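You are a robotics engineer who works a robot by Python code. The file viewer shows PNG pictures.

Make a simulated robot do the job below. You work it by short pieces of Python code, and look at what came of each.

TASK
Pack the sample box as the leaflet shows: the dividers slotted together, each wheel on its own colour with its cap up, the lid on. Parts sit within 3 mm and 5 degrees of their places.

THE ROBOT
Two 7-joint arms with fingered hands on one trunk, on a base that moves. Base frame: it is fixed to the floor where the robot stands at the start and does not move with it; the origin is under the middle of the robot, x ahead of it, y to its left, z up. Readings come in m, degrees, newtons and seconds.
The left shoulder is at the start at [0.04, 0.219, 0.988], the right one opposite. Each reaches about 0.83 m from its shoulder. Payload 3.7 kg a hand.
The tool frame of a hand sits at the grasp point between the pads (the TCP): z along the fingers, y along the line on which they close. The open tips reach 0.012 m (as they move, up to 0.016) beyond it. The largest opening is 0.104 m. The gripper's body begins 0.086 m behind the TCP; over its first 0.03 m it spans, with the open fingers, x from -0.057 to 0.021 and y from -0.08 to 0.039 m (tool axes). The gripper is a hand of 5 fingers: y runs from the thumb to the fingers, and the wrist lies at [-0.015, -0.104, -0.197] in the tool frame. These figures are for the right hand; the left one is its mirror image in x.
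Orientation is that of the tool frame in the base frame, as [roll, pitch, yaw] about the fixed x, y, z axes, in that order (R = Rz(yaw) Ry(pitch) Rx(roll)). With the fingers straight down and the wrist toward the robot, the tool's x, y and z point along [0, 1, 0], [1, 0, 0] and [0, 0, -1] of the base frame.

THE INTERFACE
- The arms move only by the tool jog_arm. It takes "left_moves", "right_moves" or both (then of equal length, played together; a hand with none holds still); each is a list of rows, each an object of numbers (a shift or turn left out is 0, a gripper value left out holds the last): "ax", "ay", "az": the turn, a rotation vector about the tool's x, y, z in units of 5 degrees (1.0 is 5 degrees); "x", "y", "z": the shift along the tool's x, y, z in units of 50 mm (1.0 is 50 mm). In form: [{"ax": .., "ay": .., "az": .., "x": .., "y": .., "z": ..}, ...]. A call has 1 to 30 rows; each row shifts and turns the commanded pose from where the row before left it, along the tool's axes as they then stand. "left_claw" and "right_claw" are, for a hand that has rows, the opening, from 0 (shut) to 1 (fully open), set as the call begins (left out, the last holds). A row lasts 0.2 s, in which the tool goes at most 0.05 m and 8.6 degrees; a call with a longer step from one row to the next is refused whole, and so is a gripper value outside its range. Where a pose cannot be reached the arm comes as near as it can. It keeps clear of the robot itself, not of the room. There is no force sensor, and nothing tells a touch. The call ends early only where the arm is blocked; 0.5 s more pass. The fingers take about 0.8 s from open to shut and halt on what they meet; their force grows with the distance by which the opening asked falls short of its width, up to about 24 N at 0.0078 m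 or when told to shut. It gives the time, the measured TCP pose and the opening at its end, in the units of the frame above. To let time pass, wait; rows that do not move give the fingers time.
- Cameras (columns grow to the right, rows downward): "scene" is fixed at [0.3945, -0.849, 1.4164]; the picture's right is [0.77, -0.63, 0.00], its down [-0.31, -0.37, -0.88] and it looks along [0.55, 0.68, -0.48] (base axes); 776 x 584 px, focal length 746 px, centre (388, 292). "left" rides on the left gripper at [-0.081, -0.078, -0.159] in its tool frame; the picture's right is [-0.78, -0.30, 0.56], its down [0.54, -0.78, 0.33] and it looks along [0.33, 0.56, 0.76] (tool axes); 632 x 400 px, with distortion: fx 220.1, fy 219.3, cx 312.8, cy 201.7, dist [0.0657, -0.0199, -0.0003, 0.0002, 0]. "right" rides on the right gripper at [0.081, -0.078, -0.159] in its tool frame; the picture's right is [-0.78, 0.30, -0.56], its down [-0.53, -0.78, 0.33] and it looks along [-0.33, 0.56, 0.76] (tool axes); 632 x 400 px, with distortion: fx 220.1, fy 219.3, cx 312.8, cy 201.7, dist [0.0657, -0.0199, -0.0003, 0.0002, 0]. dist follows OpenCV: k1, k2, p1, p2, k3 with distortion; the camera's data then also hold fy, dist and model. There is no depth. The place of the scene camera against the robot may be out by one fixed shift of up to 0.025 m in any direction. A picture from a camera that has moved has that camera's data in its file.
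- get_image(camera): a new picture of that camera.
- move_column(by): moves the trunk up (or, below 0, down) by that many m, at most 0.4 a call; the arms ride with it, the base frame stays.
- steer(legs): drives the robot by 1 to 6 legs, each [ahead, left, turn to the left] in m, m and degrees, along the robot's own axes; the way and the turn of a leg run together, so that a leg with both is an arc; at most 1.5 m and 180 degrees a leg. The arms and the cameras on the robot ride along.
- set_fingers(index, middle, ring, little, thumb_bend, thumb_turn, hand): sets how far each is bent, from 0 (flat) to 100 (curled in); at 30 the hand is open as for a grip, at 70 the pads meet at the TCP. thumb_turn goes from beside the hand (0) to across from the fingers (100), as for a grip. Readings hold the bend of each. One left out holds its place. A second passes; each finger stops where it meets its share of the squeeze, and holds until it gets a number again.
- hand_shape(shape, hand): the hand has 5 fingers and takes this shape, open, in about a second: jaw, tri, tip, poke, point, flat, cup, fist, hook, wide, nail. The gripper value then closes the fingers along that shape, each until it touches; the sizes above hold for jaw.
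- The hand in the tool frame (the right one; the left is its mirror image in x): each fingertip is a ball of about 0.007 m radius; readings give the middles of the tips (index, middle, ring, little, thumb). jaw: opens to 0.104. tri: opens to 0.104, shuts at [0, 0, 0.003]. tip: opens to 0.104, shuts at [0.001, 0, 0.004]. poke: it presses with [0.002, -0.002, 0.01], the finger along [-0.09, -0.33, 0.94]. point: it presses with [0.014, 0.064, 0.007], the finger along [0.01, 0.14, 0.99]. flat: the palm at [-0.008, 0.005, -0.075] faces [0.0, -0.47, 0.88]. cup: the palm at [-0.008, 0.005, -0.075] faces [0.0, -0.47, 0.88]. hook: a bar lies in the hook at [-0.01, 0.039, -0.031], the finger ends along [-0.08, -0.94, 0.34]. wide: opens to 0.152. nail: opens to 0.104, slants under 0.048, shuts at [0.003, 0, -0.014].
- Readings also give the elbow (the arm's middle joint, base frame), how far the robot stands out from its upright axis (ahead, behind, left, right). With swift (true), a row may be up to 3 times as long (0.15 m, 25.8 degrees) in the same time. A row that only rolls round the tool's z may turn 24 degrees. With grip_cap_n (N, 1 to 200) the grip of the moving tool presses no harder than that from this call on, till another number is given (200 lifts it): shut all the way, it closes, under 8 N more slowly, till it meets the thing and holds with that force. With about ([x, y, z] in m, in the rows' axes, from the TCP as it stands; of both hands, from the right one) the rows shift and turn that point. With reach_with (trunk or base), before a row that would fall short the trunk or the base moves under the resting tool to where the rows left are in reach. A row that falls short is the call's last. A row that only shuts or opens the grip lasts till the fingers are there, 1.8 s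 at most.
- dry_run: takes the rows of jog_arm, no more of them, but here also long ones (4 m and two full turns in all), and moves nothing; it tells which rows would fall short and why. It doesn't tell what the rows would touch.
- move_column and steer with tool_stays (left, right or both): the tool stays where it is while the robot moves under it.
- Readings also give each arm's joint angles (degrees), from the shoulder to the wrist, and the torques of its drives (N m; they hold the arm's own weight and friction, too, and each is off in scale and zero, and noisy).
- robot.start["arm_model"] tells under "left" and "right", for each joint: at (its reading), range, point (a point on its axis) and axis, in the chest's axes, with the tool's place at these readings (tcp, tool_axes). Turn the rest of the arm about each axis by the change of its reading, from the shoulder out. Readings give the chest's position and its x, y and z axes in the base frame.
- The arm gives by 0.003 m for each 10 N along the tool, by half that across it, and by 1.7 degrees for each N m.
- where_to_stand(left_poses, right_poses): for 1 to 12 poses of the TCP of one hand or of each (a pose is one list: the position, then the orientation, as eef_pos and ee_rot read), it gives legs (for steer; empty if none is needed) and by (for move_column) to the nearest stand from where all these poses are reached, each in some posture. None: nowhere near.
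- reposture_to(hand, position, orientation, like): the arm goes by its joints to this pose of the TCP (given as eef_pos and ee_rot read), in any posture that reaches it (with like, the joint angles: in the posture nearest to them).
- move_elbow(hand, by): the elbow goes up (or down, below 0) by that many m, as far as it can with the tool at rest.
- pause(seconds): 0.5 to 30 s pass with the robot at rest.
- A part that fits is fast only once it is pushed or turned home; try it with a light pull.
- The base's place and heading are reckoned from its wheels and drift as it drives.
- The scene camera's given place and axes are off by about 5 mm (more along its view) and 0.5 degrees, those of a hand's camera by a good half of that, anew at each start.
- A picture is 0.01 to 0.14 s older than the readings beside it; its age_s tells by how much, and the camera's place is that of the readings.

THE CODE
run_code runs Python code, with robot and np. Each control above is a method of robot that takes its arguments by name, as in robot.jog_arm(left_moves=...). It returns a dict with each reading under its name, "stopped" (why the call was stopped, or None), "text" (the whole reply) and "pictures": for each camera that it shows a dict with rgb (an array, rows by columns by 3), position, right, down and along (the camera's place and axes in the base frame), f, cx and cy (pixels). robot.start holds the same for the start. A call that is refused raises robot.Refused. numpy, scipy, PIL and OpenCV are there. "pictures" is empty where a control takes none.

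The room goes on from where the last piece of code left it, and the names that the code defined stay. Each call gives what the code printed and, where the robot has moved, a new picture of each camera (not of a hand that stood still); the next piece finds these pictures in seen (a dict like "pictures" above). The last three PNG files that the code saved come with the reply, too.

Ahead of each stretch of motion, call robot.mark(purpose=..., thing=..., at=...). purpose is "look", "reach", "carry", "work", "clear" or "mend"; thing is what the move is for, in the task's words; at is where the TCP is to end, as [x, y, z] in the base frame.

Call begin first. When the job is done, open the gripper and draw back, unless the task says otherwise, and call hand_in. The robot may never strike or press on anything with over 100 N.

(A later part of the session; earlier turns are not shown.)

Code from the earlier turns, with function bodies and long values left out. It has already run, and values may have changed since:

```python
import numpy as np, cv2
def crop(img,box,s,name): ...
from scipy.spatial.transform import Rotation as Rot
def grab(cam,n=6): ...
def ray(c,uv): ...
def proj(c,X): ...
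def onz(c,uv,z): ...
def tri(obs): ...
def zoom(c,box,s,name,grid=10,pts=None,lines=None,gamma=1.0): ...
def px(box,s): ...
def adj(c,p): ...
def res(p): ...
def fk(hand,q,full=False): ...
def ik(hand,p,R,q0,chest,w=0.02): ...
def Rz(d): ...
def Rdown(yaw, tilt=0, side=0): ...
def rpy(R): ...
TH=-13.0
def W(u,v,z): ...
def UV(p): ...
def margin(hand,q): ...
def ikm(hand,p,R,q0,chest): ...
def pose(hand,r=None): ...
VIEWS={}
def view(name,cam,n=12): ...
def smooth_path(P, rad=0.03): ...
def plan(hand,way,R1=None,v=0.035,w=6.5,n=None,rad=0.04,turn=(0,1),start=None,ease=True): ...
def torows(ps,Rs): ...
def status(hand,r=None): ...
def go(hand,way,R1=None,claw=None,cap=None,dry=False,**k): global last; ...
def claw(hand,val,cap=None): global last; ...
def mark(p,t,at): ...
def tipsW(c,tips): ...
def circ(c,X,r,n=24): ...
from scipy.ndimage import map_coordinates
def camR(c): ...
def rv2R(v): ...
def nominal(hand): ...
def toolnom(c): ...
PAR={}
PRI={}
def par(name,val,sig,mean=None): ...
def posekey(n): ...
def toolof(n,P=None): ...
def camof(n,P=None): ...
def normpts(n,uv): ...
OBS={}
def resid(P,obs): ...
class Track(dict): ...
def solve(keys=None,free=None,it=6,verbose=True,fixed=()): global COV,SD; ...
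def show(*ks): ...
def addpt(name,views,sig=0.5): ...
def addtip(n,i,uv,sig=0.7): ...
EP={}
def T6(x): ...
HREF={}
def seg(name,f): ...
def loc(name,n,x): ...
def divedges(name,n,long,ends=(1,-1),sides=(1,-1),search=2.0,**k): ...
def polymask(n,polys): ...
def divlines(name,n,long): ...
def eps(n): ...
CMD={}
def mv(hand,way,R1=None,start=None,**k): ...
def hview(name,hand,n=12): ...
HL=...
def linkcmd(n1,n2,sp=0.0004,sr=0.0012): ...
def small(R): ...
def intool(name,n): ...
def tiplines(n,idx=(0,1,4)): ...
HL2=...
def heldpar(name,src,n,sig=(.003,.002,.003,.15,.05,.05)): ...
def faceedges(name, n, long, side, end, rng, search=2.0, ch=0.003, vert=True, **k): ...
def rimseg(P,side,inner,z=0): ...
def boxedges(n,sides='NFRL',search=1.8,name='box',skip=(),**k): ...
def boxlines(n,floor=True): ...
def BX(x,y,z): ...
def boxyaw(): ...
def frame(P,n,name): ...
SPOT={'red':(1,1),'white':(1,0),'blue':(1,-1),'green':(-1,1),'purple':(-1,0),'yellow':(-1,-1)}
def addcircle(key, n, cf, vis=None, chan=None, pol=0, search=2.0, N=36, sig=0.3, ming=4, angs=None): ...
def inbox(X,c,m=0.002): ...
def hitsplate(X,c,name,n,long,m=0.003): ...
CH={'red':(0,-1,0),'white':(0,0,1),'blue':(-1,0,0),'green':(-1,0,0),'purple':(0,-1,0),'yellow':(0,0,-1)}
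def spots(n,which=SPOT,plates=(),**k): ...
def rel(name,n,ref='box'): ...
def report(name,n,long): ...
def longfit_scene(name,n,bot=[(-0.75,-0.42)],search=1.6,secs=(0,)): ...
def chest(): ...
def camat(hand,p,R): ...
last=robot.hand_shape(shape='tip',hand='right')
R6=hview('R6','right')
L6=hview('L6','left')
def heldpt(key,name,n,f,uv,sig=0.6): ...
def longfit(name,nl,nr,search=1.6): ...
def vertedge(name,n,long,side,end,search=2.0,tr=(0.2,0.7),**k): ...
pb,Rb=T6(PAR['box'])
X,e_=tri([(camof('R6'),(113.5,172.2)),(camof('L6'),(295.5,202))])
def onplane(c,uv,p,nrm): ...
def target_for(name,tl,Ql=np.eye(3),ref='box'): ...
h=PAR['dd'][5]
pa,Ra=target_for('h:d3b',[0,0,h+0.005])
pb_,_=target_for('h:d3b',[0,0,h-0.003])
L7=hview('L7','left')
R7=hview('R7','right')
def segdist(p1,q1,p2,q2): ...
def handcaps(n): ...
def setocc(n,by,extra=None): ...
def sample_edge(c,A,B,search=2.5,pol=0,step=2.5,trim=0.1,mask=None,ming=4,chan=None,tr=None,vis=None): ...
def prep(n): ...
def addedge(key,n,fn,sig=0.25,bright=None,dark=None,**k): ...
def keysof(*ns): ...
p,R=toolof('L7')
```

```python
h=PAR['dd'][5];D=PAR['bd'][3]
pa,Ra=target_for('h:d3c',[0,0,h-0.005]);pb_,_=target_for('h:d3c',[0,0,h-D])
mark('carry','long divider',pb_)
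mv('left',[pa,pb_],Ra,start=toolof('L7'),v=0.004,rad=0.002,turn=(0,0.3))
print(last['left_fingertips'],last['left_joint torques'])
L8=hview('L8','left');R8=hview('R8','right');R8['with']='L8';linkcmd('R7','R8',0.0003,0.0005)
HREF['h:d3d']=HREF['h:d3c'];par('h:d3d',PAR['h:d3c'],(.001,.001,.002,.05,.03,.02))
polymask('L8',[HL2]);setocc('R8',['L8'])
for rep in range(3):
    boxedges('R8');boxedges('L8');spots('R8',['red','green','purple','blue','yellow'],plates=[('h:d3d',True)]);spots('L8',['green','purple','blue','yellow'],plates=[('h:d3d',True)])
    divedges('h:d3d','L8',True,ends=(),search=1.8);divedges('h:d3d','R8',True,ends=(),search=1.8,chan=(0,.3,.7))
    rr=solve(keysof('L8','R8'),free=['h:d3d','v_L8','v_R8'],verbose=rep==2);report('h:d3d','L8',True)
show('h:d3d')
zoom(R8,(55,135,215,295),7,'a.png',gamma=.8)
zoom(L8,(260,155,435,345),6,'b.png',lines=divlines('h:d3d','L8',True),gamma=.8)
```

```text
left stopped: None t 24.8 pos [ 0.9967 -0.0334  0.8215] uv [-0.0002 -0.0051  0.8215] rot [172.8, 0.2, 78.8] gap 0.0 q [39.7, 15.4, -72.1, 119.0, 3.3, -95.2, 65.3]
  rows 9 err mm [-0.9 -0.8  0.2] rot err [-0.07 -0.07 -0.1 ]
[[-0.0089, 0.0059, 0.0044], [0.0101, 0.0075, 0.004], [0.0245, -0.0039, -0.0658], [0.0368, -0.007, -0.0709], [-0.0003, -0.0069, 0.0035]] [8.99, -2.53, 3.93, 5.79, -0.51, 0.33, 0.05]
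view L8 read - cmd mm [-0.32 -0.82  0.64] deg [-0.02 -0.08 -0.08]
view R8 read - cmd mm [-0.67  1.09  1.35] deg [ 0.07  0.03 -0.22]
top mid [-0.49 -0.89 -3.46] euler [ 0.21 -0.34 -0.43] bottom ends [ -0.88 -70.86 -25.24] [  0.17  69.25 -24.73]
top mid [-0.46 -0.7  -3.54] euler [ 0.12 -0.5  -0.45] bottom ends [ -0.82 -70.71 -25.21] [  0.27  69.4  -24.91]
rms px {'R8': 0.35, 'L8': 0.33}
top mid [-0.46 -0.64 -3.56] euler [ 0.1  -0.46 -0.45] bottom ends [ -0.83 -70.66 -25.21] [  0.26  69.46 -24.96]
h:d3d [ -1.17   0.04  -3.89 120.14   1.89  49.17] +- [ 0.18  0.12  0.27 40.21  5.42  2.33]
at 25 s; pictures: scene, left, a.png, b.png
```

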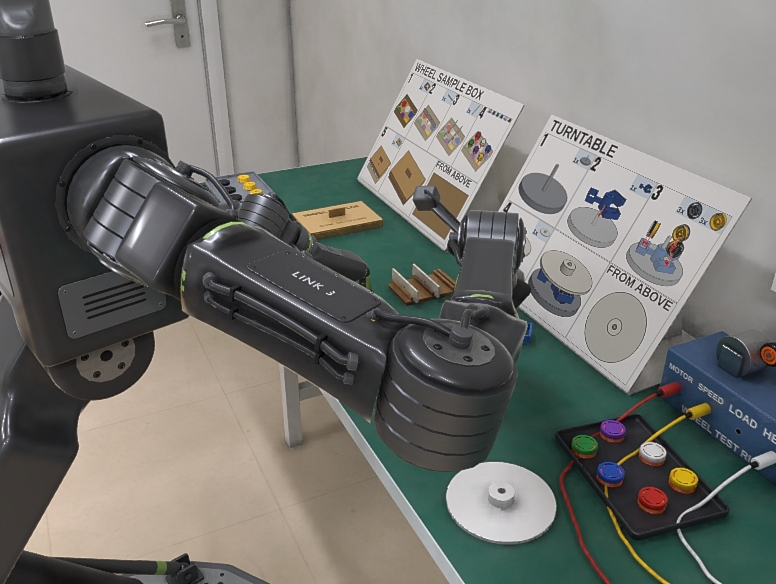

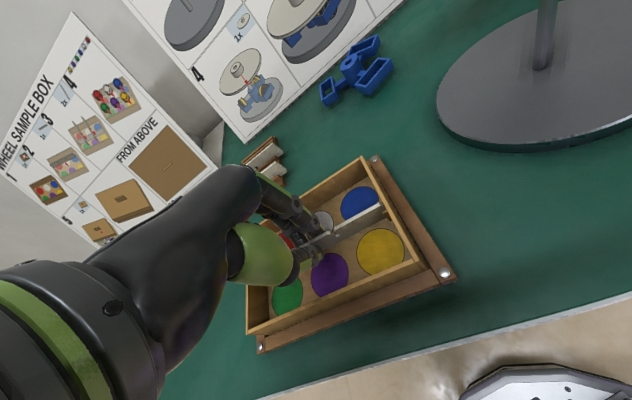

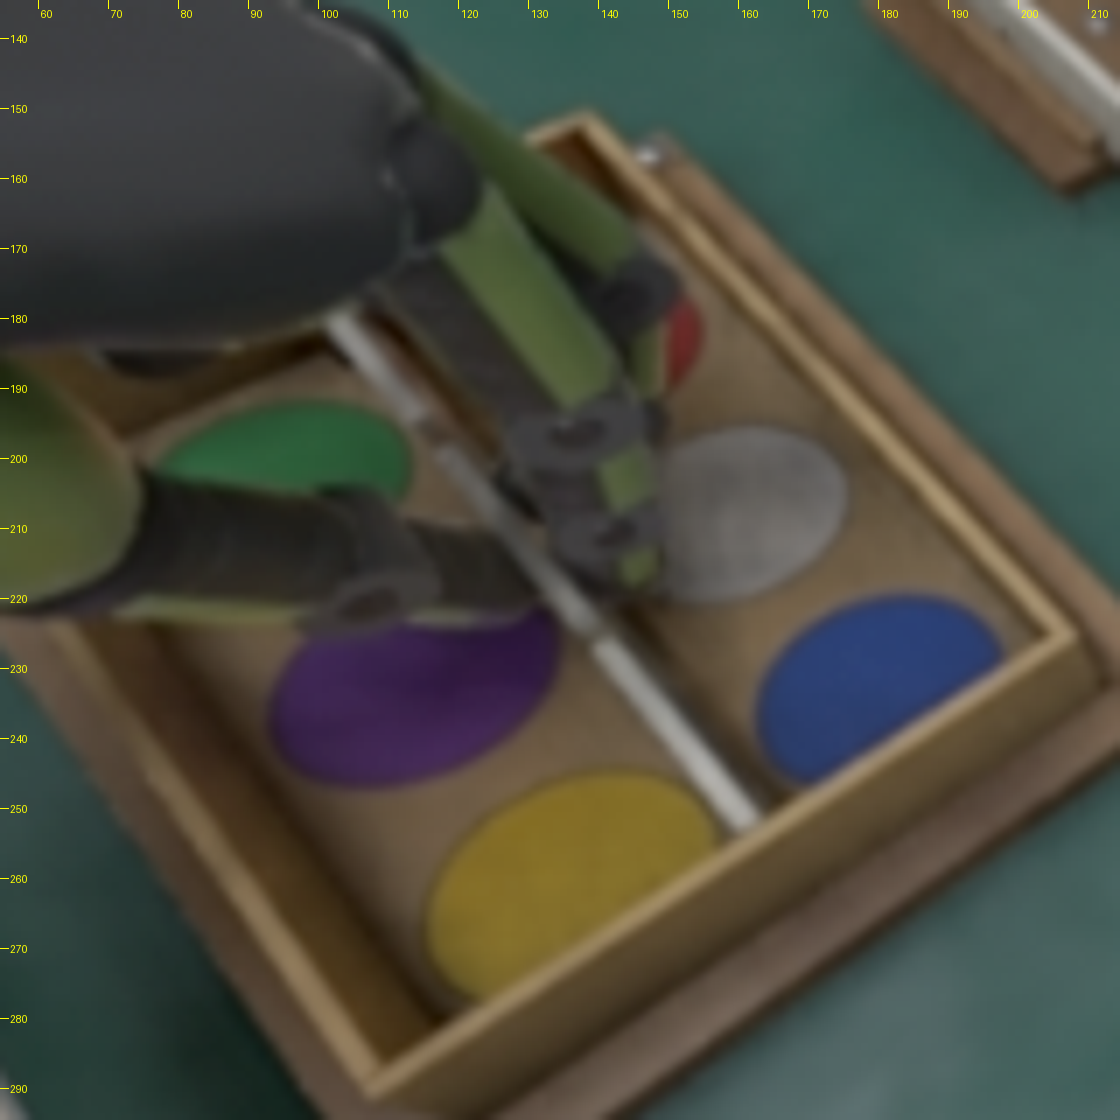

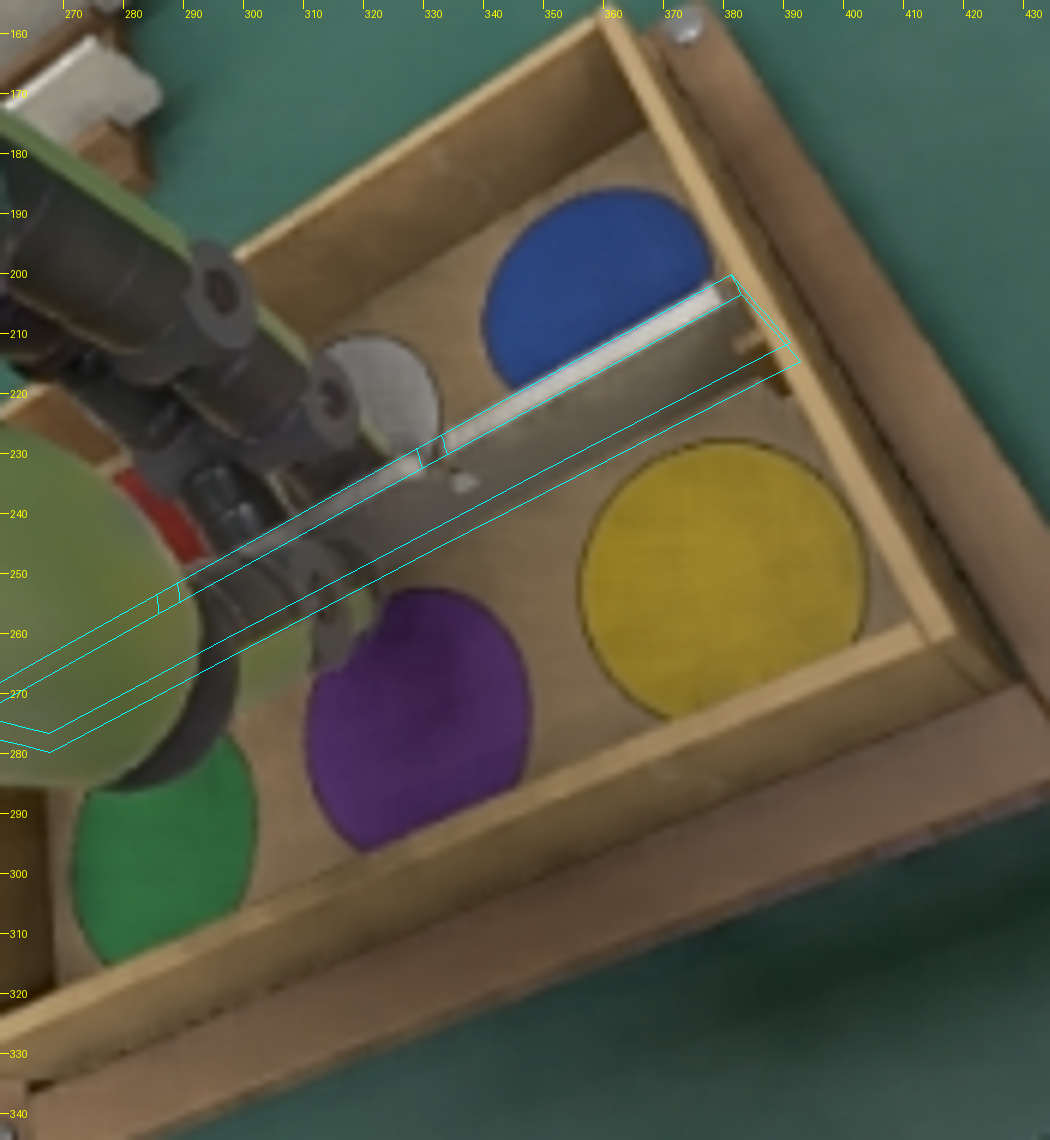

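```python
def go(hand,way,R1=None,claw=None,cap=None,dry=False,lead=0,**k):
    global last
    rows=[dict(x=0.0)]*lead+torows(*plan(hand,way,R1,**k));assert len(rows)<=30,len(rows)
    kw={hand+'_moves':rows}
    if dry: print(len(rows),robot.dry_run(**kw)['text']);return
    if claw is not None: kw[hand+'_claw']=float(claw)
    if cap is not None: kw['grip_cap_n']=cap
    last=robot.jog_arm(**kw);status(hand)
    p,R=pose(hand);print('  rows',len(rows),'err mm',np.round((p-way[-1])@Rz(TH)*1000,1),'rot err',None if R1 is None else np.round(np.degrees(Rot.from_matrix(R@R1.T).as_rotvec())@Rz(TH),2))
    return last
QG=rv2R(PAR['h:d3c'][3:])@HREF['h:d3c']
def grasp_short(nm):
    q=PAR[nm][:3];Q=Rz(np.degrees(PAR[nm][5]));Rt=Q@QG.T
    return q+Q@[0,0.024,0]-Rt@np.array([0,0.0006,-0.003]),Rt
pg,Rg=grasp_short('d1');print(UV(pg),rpy(Rg),[ (nm,UV(PAR[nm][:3]),np.degrees(PAR[nm][5])) for nm in('d1','d2','d3')])
p0=toolof('L8')[0]
mark('clear','long divider',p0+[0,0,0.04])
claw('left',0.16)
mark('reach','short divider',pg)
mv('left',[p0+[0,0,0.05],pg+[0,0,0.046],pg],Rg,start=toolof('L8'),v=0.025,rad=0.025)
L9=hview('L9','left');R9=hview('R9','right');linkcmd('R8','R9',0.0003,0.0005)
zoom(L9,(260,170,420,330),7,'a.png',lines=sum([divlines(nm,'L9',False) for nm in('d1','d2')],[])+tiplines('L9'),gamma=.8)
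zoom(R9,(25,135,225,315),6,'b.png',gamma=.8)
```

```text
[0.1259 0.084  0.8263] [np.float64(172.88), np.float64(0.141), np.float64(78.936)] [('d1', array([0.1261, 0.06  , 0.8294]), np.float64(-13.209333286049539)), ('d2', array([0.1661, 0.0595, 0.8294]), np.float64(-13.105250464183989)), ('d3', array([0.2066, 0.0592, 0.8287]), np.float64(-13.178742328360176))]
left stopped: None t 26.3 pos [ 0.9972 -0.0325  0.82  ] uv [ 0.0001 -0.0041  0.82  ] rot [172.8, 0.2, 78.7] gap 0.0171 q [39.6, 15.5, -72.3, 119.1, 3.2, -95.2, 65.3]
  tips [[-0.0078, 0.0146, 0.0031], [0.0092, 0.0159, 0.0027], [0.025, -0.006, -0.0564], [0.0368, -0.008, -0.0625], [-0.0002, -0.0171, 0.0024]] [63.0, 64.0, 96.0, 97.0, 64.0, 100.0]
left stopped: None t 29.2 pos [1.1396 0.0241 0.8246] uv [0.1261 0.0831 0.8246] rot [173.1, 0.1, 78.8] gap 0.0171 q [46.8, 19.8, -60.2, 98.5, 17.1, -76.1, 50.6]
  rows 12 err mm [ 0.2 -0.9 -1.7] rot err [ 0.03  0.22 -0.14]
view L9 read - cmd mm [ 0.21 -0.63 -0.94] deg [ 0.05  0.31 -0.12]
view R9 read - cmd mm [-0.5   0.96  1.25] deg [ 0.07  0.04 -0.23]
at 29 s; pictures: scene, left, a.png, b.png
```

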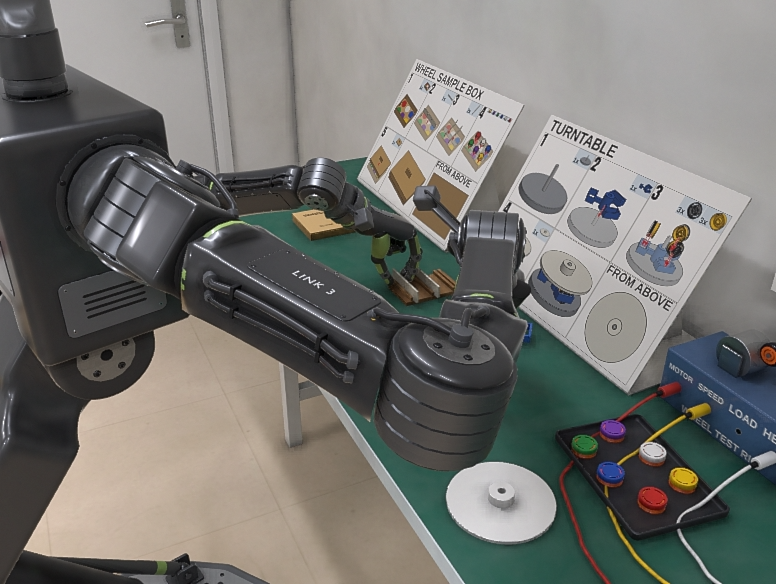

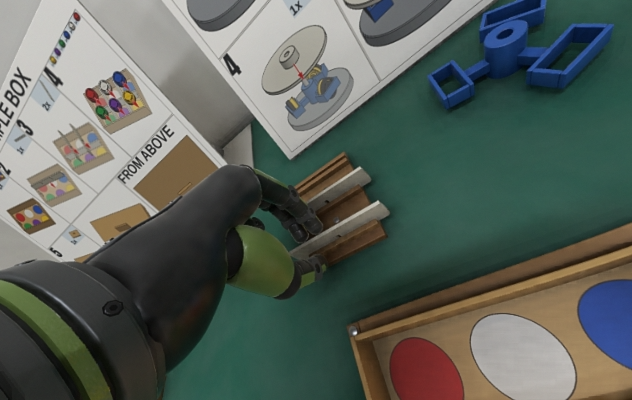

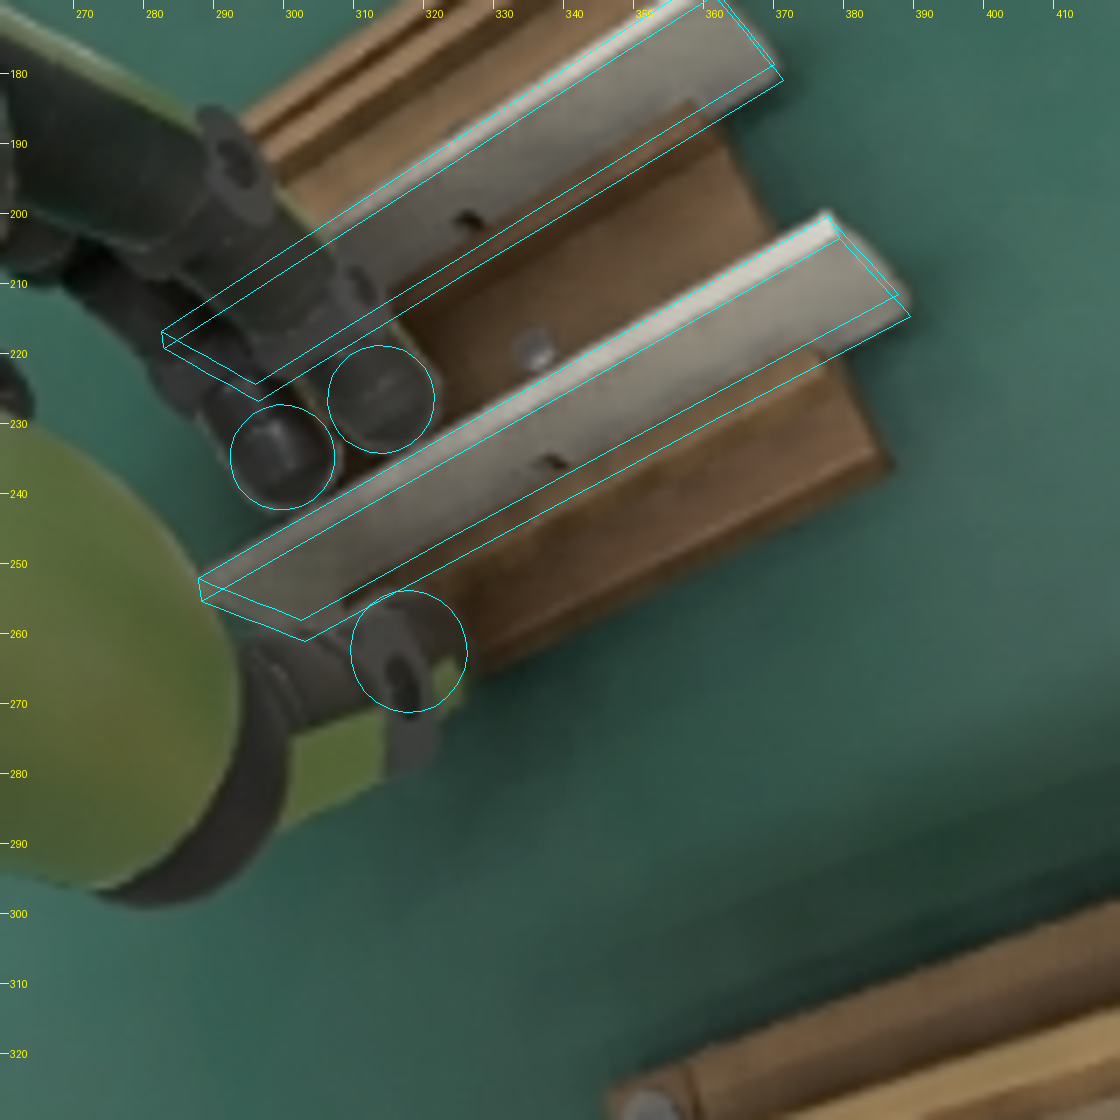

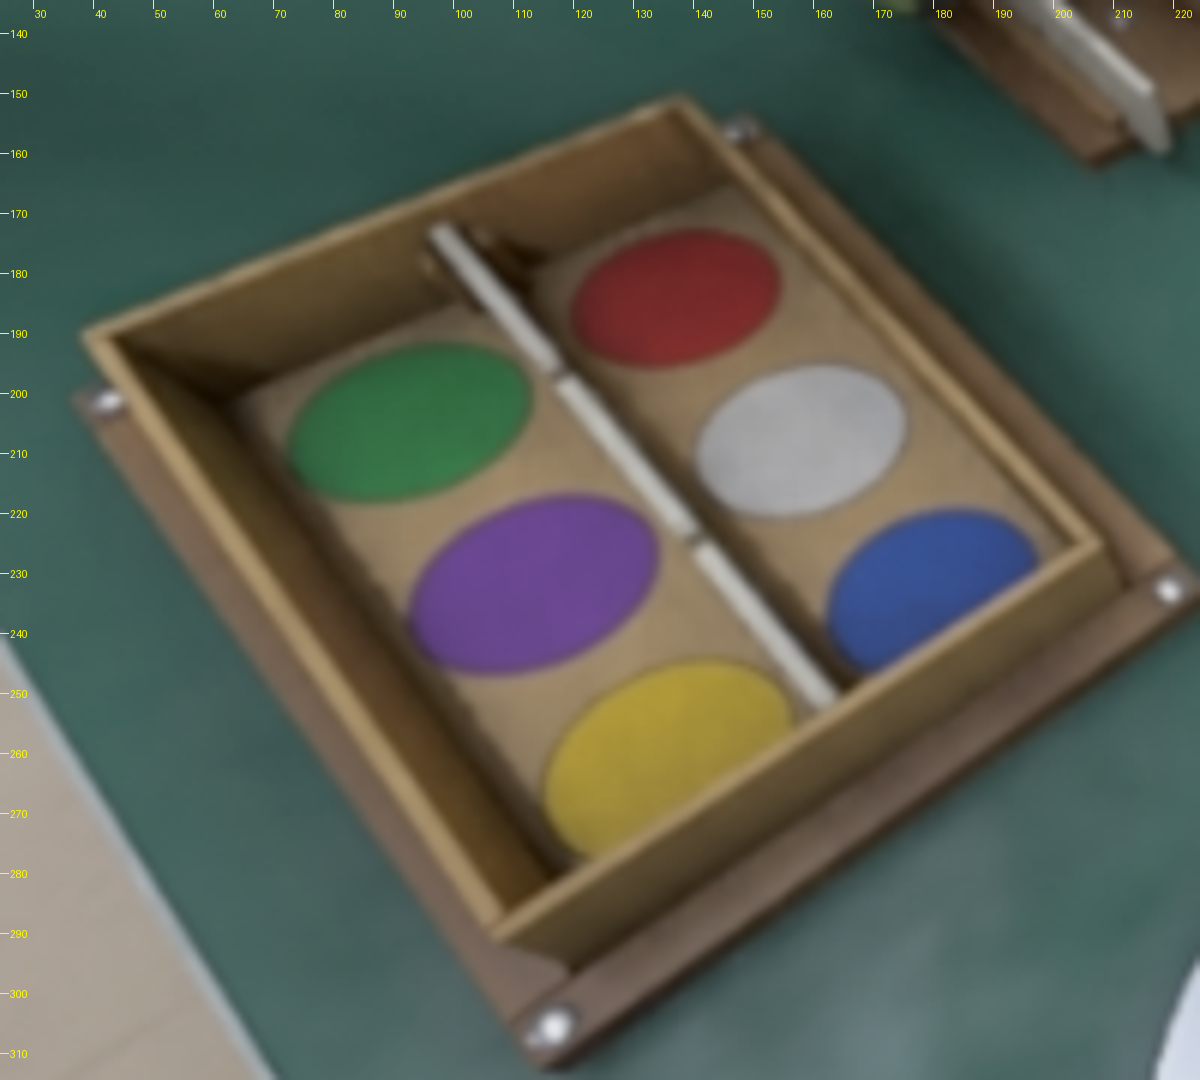

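```python
mark('reach','short divider',CMD['left'][0])
claw('left',0.0,cap=12)
L10=hview('L10','left')
def shift(c1,c2,box):
    a_=cv2.cvtColor(c1['rgb'],cv2.COLOR_RGB2GRAY).astype(np.float32);b_=cv2.cvtColor(c2['rgb'],cv2.COLOR_RGB2GRAY).astype(np.float32)
    a_-=cv2.GaussianBlur(a_,(0,0),4);b_-=cv2.GaussianBlur(b_,(0,0),4)
    x0,y0,x1,y1=box;M=np.array([[1,0,x0],[0,1,y0]],np.float32)
    cc,M=cv2.findTransformECC(a_[y0:y1,x0:x1],b_,M,cv2.MOTION_TRANSLATION,(3,100,1e-6),None,1)
    return np.round(M[:,2]-[x0,y0],2),round(cc,2)
for nm,bx in{'screw':(211,225,228,242),'screw2':(108,298,125,314),'cornerFR':(196,216,211,231),'cornerNR':(99,278,116,294),'purple':(90,225,110,250),'blue':(165,215,195,230)}.items(): print(nm,shift(R6,R9,bx))
zoom(L10,(260,170,420,300),8,'a.png',lines=sum([divlines(nm,'L10',False) for nm in('d1','d2')],[]),gamma=.8)
```

```text
left stopped: None t 30.3 pos [1.1395 0.0235 0.825 ] uv [0.1262 0.0825 0.825 ] rot [173.1, 0.1, 78.8] gap 0.0 q [46.9, 19.8, -60.1, 98.5, 17.1, -76.1, 50.6]
  tips [[-0.0089, 0.0046, 0.0053], [0.008, 0.0077, 0.0058], [0.0245, -0.0073, -0.0576], [0.0359, -0.0079, -0.0643], [0.0002, -0.0076, 0.0037]] [69.0, 69.0, 97.0, 98.0, 69.0, 100.0]
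view L10 read - cmd mm [ 0.82 -1.68 -0.8 ] deg [ 0.06  0.27 -0.12]
screw (array([ 0.07, -0.17]), 0.99)
screw2 (array([ 0.3 , -0.36]), 0.97)
cornerFR (array([-0.31,  0.16]), 0.97)
cornerNR (array([-1.04, -0.45]), 0.96)
purple (array([ 0.17, -0.69]), 0.93)
blue (array([-0.19, -0.06]), 0.98)
at 30 s; pictures: scene, left, a.png
```

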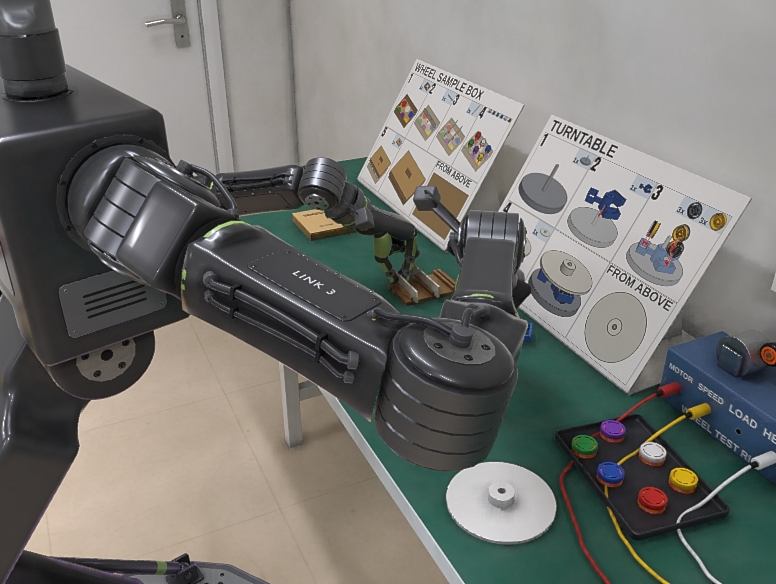

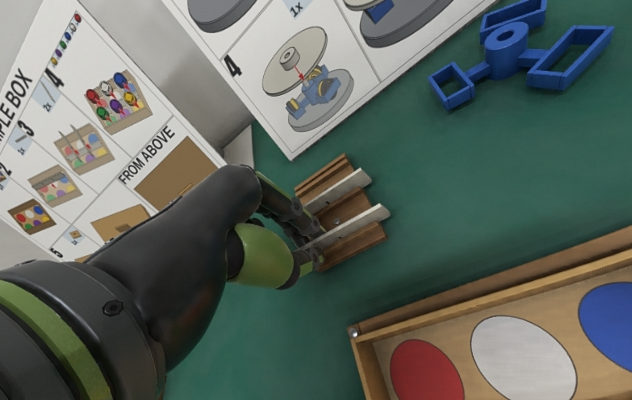

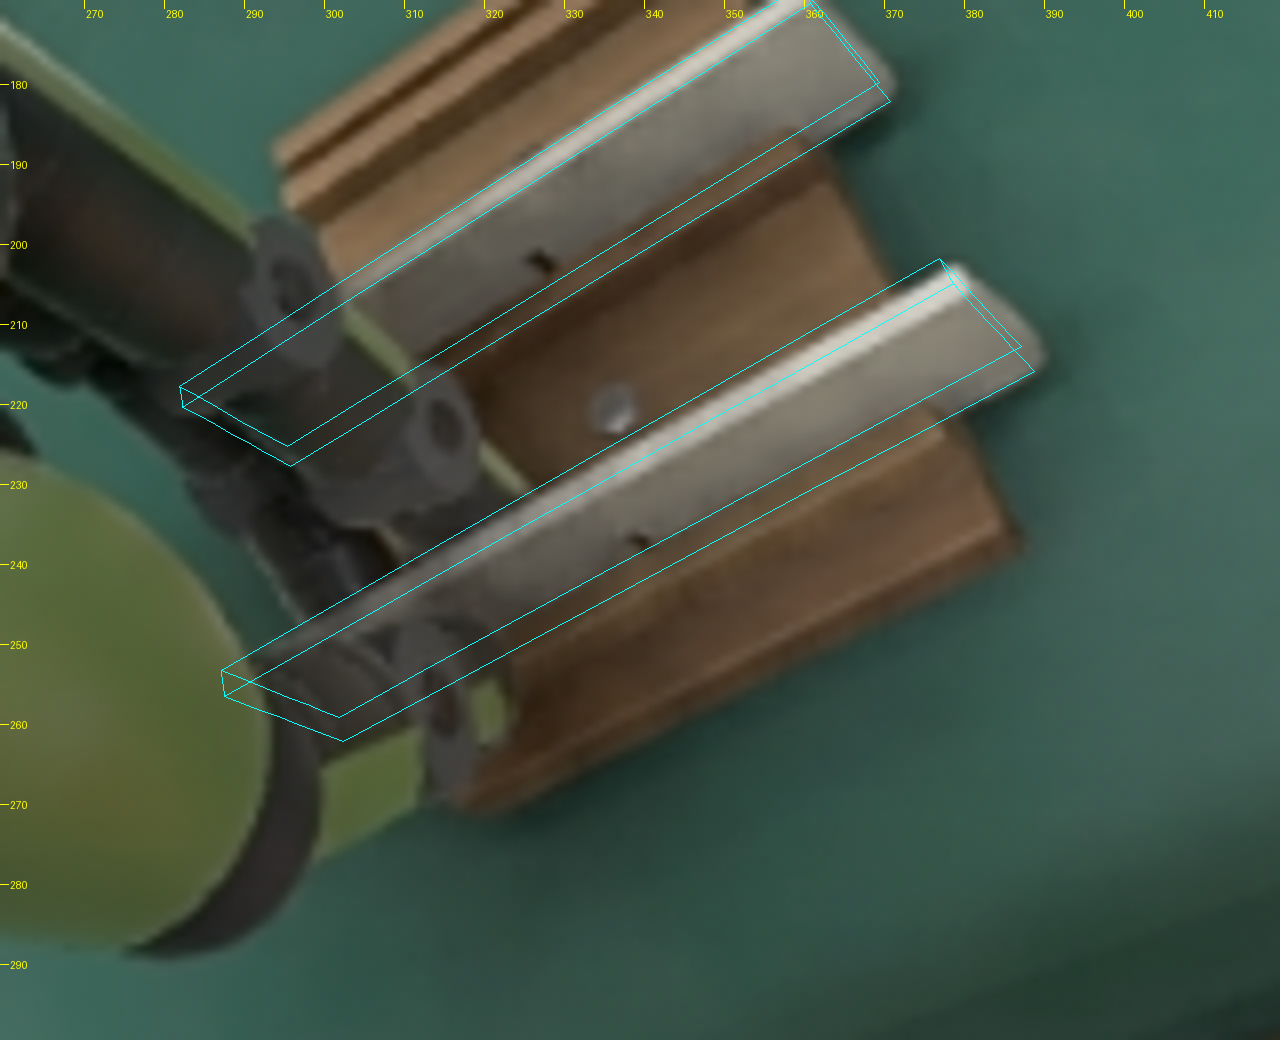

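```python
def frame(P,n,name):
    if name.startswith('h:'):
        p,R=toolof(VIEWS[n].get('with',n),P);x=P[name];return p+R@x[:3],R@rv2R(x[3:])@HREF[name]
    if name=='box': name=VIEWS[n].get('boxname','box')
    return T6(P[name])
def spots(n,which=SPOT,plates=(),**k):
    out={}
    for s_ in which:
        i,j=SPOT[s_]
        def cf(P,n,i=i,j=j):
            p,R=frame(P,n,'box');return p+R@np.array([i*P['sp'][0],j*P['sp'][1],-P['bd'][3]]),R[:,0],R[:,1],P['sp'][2]
        out[s_]=addcircle(('spot',s_),n,cf,vis=lambda X,c:inbox(X,c,0.003) and not any(hitsplate(X,c,nm,n,lg) for nm,lg in plates),chan=CH[s_],pol=1,**k)
    return out
EPOCH=[0]
def newepoch(keep=()):
    old='box%d'%EPOCH[0];EPOCH[0]+=1
    PAR[old]=PAR['box'].copy();PRI[old]=PRI['box']
    for n,c in VIEWS.items():
        if 'boxname' not in c and n not in keep: c['boxname']=old
    nxt='box%d'%EPOCH[0]
    def f(P):
        b_=P[nxt] if nxt in P else P['box']
        return (b_-P[old])/np.array([.001,.001,.00005,.0003,.0003,.012])
    OBS[('boxlink',old)]=('x',None,f)
newepoch(keep=('L8','R8','L9','R9','L10'))
for n in('S0','R1','L1','L5','L6','R6','L7','R7'):
    had=[k[0][1] for k in OBS if k[1]==n and isinstance(k[0],tuple) and k[0][0]=='spot']
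    pl={'L5':'h:d3b','L6':'h:d3b','R6':'h:d3b','L7':'h:d3c','R7':'h:d3c'}.get(n)
    spots(n,[s_ for s_ in had if not(s_=='yellow' and n[0]=='R')],plates=[(pl,True)] if pl else [])
    if n[0]=='R': OBS.pop((('spot','yellow'),n),None)
for k in keysof('L8','R8'):
    if k[0]!='link': OBS.pop(k)
par('dl',list(BX(0,0,-0.0036))+[0,0,PAR['box'][5]],[.002,.002,.001,.004,.02,.02])
polymask('L9',[HL]);setocc('R9',['L9']);linkcmd('L9','L10',0.001,0.001);polymask('L10',[HL2])
NOY=['red','green','purple','blue']
for rep in range(2):
    for n in('R8','L8','R9','L9'):
        boxedges(n);spots(n,NOY+(['yellow'] if n[0]=='L' else []),plates=[('dl',True)])
    divedges('dl','R9',True,ends=(),chan=(0,.3,.7));
    for nm in('d1','d2'): divedges(nm,'L9',False);divedges(nm,'R9',False)
    divedges('d2','L10',False)
    rr=solve(verbose=rep==1)
print(UV(PAR['box0'][:3]),np.degrees(PAR['box0'][5]),UV(PAR['box'][:3]),np.degrees(PAR['box'][5]));report('dl','R9',True);show('m_left','m_right','dd','bd')
t_,Q=intool('d1','L10');HREF['h:s1']=Q;par('h:s1',list(t_)+[0,0,0],(.001,.002,.002,.1,.03,.06));print(t_*1000)
RM=Rz(-90)
pa,Ra=target_for('h:s1',[0,0.024,0.0215+0.008],RM)
p0=toolof('L10')[0]
way=[p0+[0,0,0.05],pa+[0,0,0.02],pa]
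mv('left',way,Ra,start=toolof('L10'),v=0.025,rad=0.02,turn=(0.14,0.92),dry=True)
```

```text
rms px {'L1': 0.13, 'R1': 0.21, 'S0': 0.23, 'L2': 0.27, 'L0': 0.38, 'R0': 0.54, 'L3': 0.19, 'L4': 0.15, 'L5': 0.2, 'R6': 0.19, 'L6': 0.23, 'R7': 0.19, 'L7': 0.21, 'R8': 0.23, 'L8': 0.21, 'R9': 0.17, 'L9': 0.12, 'L10': 0.09}
[ 0.0007 -0.0051  0.8292] -13.184373316591403 [ 0.0006 -0.0049  0.8292] -13.745414050765131
top mid [ 0.46 -0.73 -3.93] euler [-0.1   0.31 -0.06] bottom ends [  0.28 -70.83 -25.34] [  0.42  69.29 -25.59]
m_left [-4.46 -0.84  0.79  1.25  5.85  2.15] +- [0.42 0.45 0.48 1.48 1.37 1.14]
m_right [-4.38  0.96  3.85 -0.67  0.17  0.23] +- [0.63 0.63 0.61 1.44 1.74 1.34]
dd [  3.24  91.26 140.12  48.11   4.08  21.53] +- [0.03 0.2  0.27 0.17 0.12 0.25]
bd [ 99.97 147.93   2.86  25.29] +- [0.14 0.21 0.03 0.09]
[-22.9373  -0.9858  -3.9095]
21 every row is in reach
left fingertips at the last pose, as now bent (base frame): [[1.014, -0.019, 0.849], [1.031, -0.026, 0.849], [1.052, -0.007, 0.91], [1.063, -0.008, 0.916], [1.026, -0.008, 0.849]]
at 30 s; pictures: scene
```

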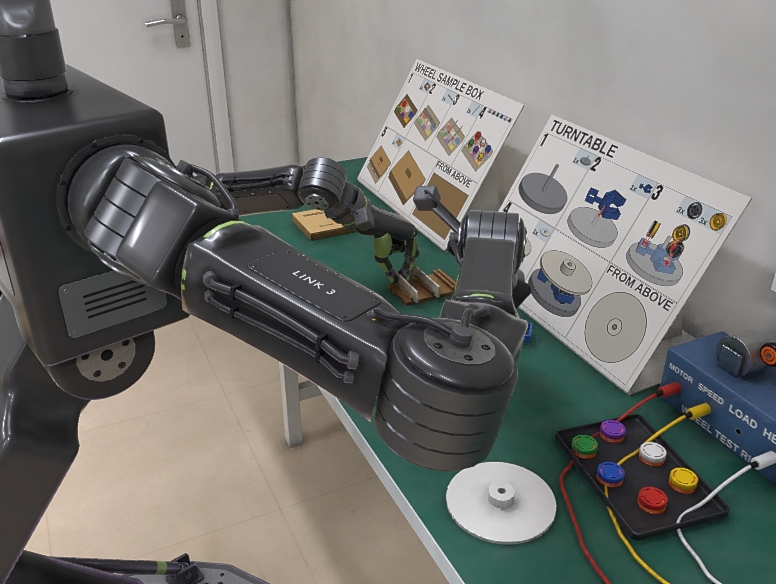

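```python
mark('carry','short divider',pa)
mv('left',way,Ra,start=toolof('L10'),v=0.025,w=7.5,rad=0.02,turn=(0.14,0.92))
print(last['left_fingertips'])
L11=hview('L11','left');R11=hview('R11','right');R11['with']='L11';linkcmd('R9','R11',0.0003,0.0005)
polymask('L11',[HL2]);setocc('R11',['L11'])
zoom(R11,(25,115,225,305),6,'a.png',lines=divlines('h:s1','R11',False),gamma=.8)
zoom(L11,(230,130,450,330),6,'b.png',lines=divlines('h:s1','L11',False)+boxlines('L11',False),gamma=.8)
```

```text
left stopped: None t 34.4 pos [ 1.0247 -0.0164  0.8541] uv [0.0233 0.0178 0.8541] rot [173.2, 0.4, -11.8] gap 0.0 q [55.6, 24.7, -61.6, 92.2, 90.8, -71.0, -47.8]
  rows 19 err mm [-0.5 -0.3 -0.8] rot err [0.01 0.24 0.  ]
[[-0.0077, 0.0031, 0.0044], [0.0076, 0.005, 0.0036], [0.0243, -0.0036, -0.0643], [0.0367, -0.0049, -0.0707], [0.0007, -0.008, 0.0032]]
view L11 read - cmd mm [-0.7  -0.64 -0.79] deg [-0.07  0.19  0.03]
view R11 read - cmd mm [-0.52  1.2   1.3 ] deg [ 0.12  0.06 -0.22]
at 34 s; pictures: scene, left, a.png, b.png
```

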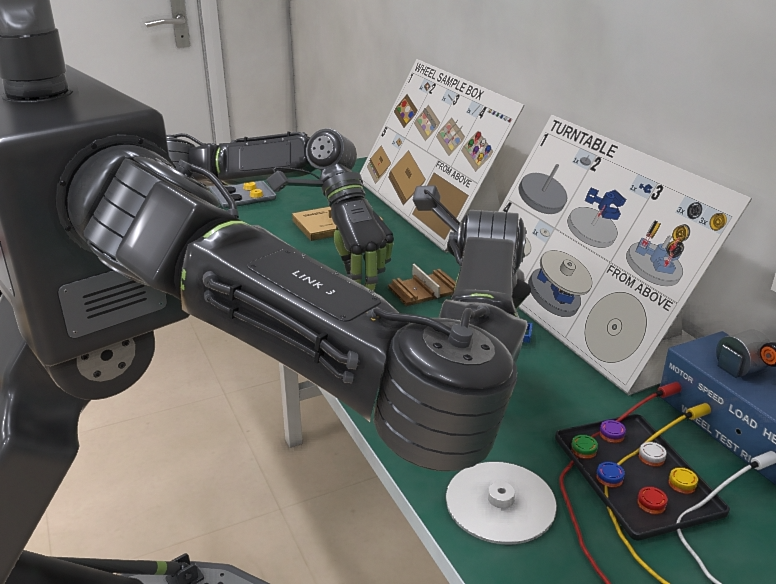

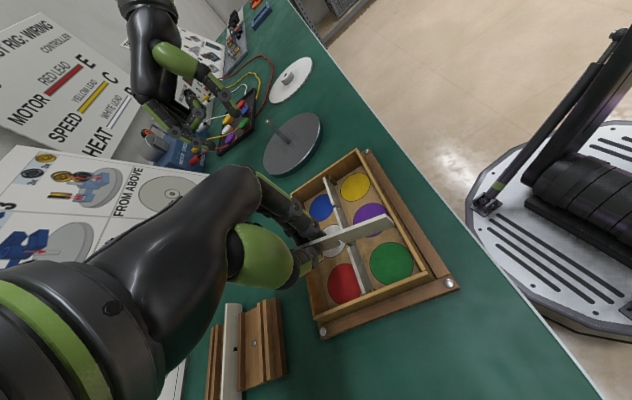

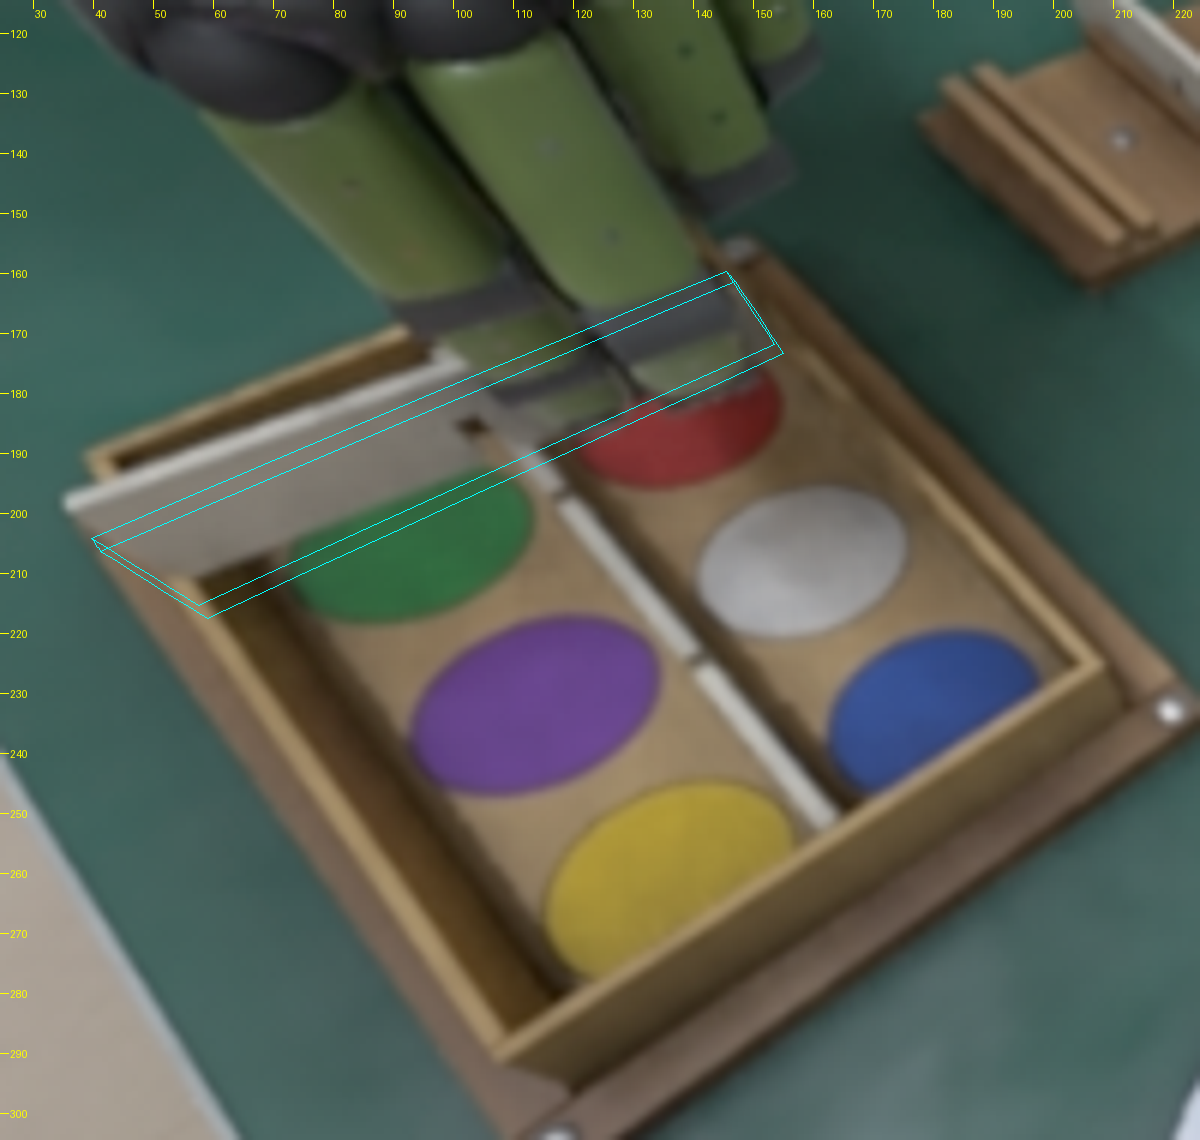

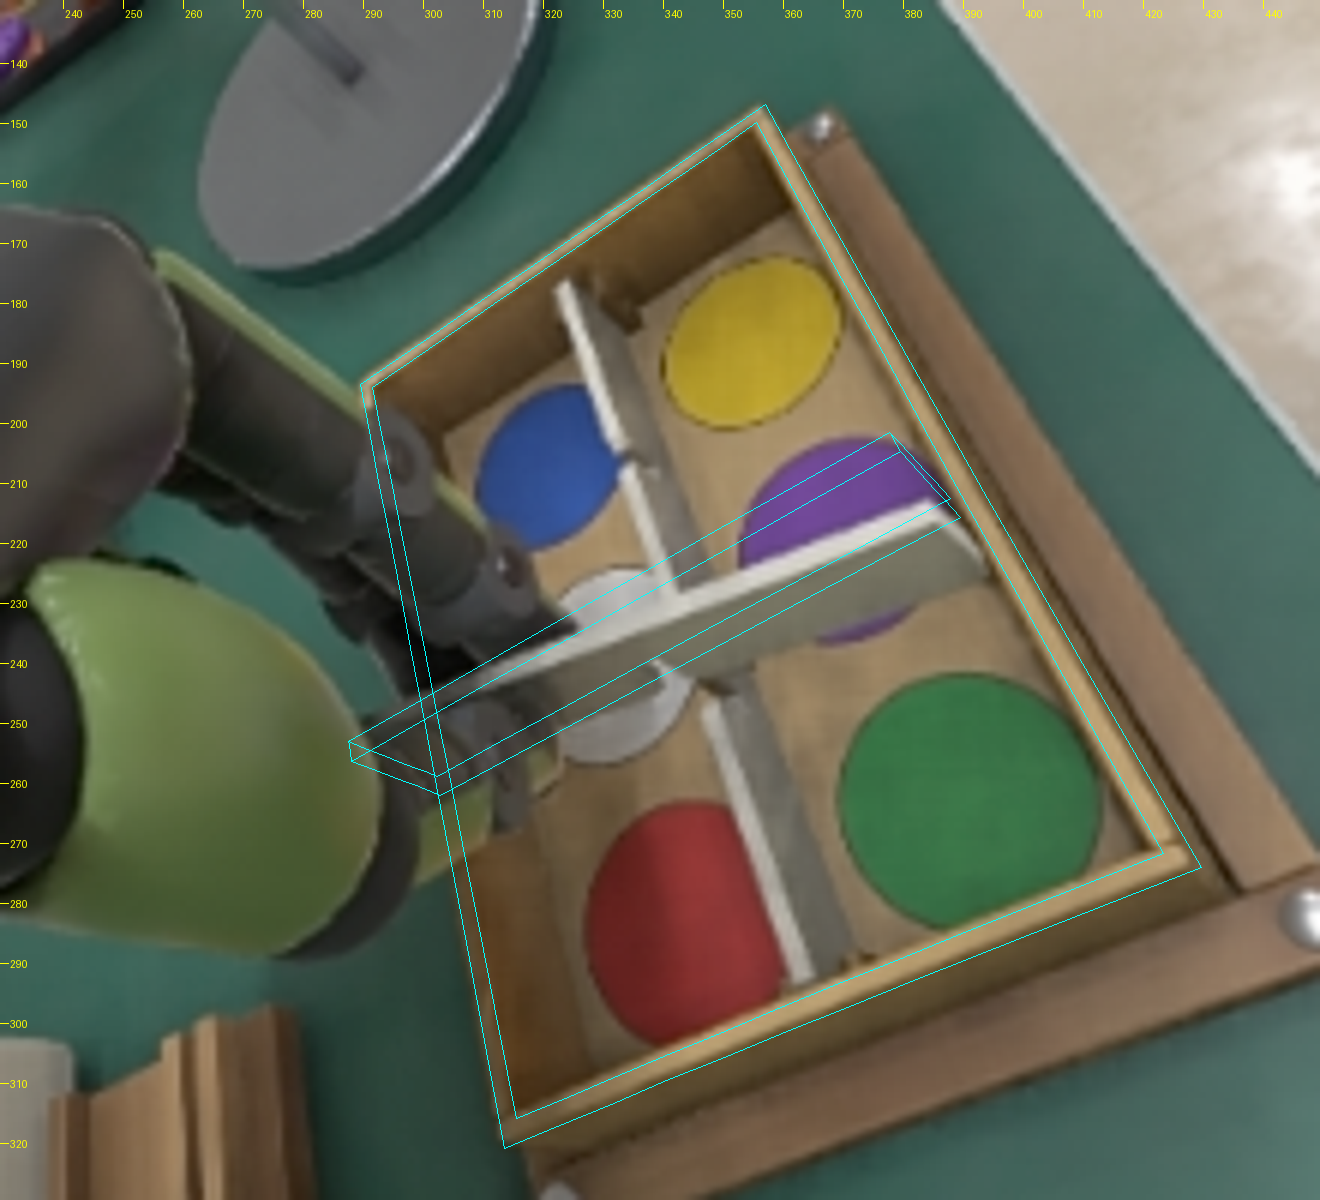

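```python
def shortfit(name,nl,nr,search=1.6,botL=[(-0.9,-0.15),(0.12,0.3)],botR=[(-0.6,-0.12)]):
    divedges(name,nl,False,ends=(-1,),search=search);divedges(name,nr,False,ends=(-1,),search=search,chan=(0,.3,.7))
    faceedges(name,nl,False,-1,-1,botL,chan='any',ming=10,search=search*.8)
    faceedges(name,nr,False,1,-1,botR,chan='any',ming=10,search=search*.8)
    vertedge(name,nr,False,-1,-1,tr=(0.2,0.75),chan=(0,0,1),bright=loc(name,nr,[0,0,-.011]),search=search)
def initheld(name,nl,nr,endL,endR,lineL,lineR):
    heldpt('t1',name,nl,lambda P:[[0,-P['dd'][1]/2,0]],endL,0.5);heldpt('t2',name,nr,lambda P:[[0,-P['dd'][1]/2,0]],endR,0.5)
    f=seg(name,lambda P:[[0,-.04,0],[0,.04,0]])
    OBS[('t3',nl)]=('e',nl,f,normpts(nl,[lineL]),0.5);OBS[('t4',nr)]=('e',nr,f,normpts(nr,[lineR]),0.5)
    ks=[('t1',nl),('t2',nr),('t3',nl),('t4',nr)];solve(ks,free=[name],it=12,verbose=False)
    for k in ks: OBS.pop(k)
def boxfit(ns,plates,search=1.8):
    for n in ns:
        pv=lambda X,c,n=n:not any(hitsplate(X,c,nm,n,lg,0.002) for nm,lg in plates if nm.startswith('h:'))
        boxedges(n,search=search,vis=pv);spots(n,NOY+(['yellow'] if n[0]=='L' else []),plates=plates,search=search)
        if 'dl' in PAR: divedges('dl',n,True,ends=(),search=search,chan=(0,.3,.7),vis=lambda X,c,n=n:inbox(X,c,0.001) and not any(hitsplate(X,c,nm,n,lg,0.002) for nm,lg in plates if nm!='dl'))
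PRI['h:s1']=(PRI['h:s1'][0],np.array([.002,.004,.003,.1,.08,.2]))
eL=px((230,130),6);eR=px((25,115),6)
initheld('h:s1','L11','R11',eL(938,507),eR(66,503),eL(480,678),eR(440,372))
PL=[('dl',True),('h:s1',False)]
for rep in range(4):
    boxfit(['L11','R11'],PL,2.5 if rep==0 else 1.6)
    if rep==1: initheld('h:s1','L11','R11',eL(938,507),eR(66,503),eL(480,678),eR(440,372))
    if rep>0: shortfit('h:s1','L11','R11')
    rr=solve(verbose=rep==3);report('h:s1','L11',False)
report('dl','L11',True);show('h:s1','m_left','dd','v_L11');print(np.degrees(PAR['h:s1'][3:]))
zoom(R11,(25,155,165,255),9,'a.png',lines=divlines('h:s1','R11',False),pts=eps('R11'),gamma=.8)
zoom(L11,(285,165,425,305),8,'b.png',lines=divlines('h:s1','L11',False),pts=eps('L11'),gamma=.8)
zoom(L11,(300,190,400,270),12,'c.png',gamma=.8)
```

```text
top mid [-2.09 28.37 30.05] euler [  2.    -0.06 -98.03] bottom ends [-46.51  34.61   6.92] [43.8  21.88 10.11]
top mid [-2.28 28.43 29.65] euler [  2.74  -2.15 -97.57] bottom ends [-46.55  33.41   5.86] [43.84 21.57 10.22]
top mid [-2.38 28.45 29.67] euler [  2.76  -2.16 -97.55] bottom ends [-46.65  33.41   5.85] [43.74 21.6  10.24]
rms px {'L1': 0.13, 'R1': 0.21, 'S0': 0.23, 'L2': 0.28, 'L0': 0.38, 'R0': 0.56, 'L3': 0.19, 'L4': 0.15, 'L5': 0.2, 'R6': 0.19, 'L6': 0.23, 'R7': 0.19, 'L7': 0.21, 'R8': 0.22, 'L8': 0.21, 'R9': 0.19, 'L9': 0.12, 'L10': 0.09, 'L11': 0.2, 'R11': 0.21}
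top mid [-2.58 28.45 29.64] euler [  2.59  -2.15 -97.57] bottom ends [-46.92  33.45   5.95] [43.48 21.59 10.06]
top mid [ 0.52  0.38 -5.06] euler [ 0.06 -0.   -0.14] bottom ends [  0.34 -69.67 -26.8 ] [  0.69  70.48 -26.65]
h:s1 [-24.27  -5.33  -5.26 -40.44  28.99 135.24] +- [0.3  0.28 0.45 6.2  7.67 4.1 ]
m_left [-4.81 -0.74  0.52  0.71  6.24  2.02] +- [0.35 0.36 0.42 1.32 1.29 1.07]
dd [  3.24  91.27 140.15  48.06   4.03  21.67] +- [0.03 0.2  0.26 0.15 0.11 0.16]
v_L11 [-0.34  0.29  0.31  0.28 -0.26 -0.54] +- [0.34 0.39 0.25 1.35 1.38 1.12]
[-2.3168  1.6608  7.7486]
at 34 s; pictures: a.png, b.png, c.png
```

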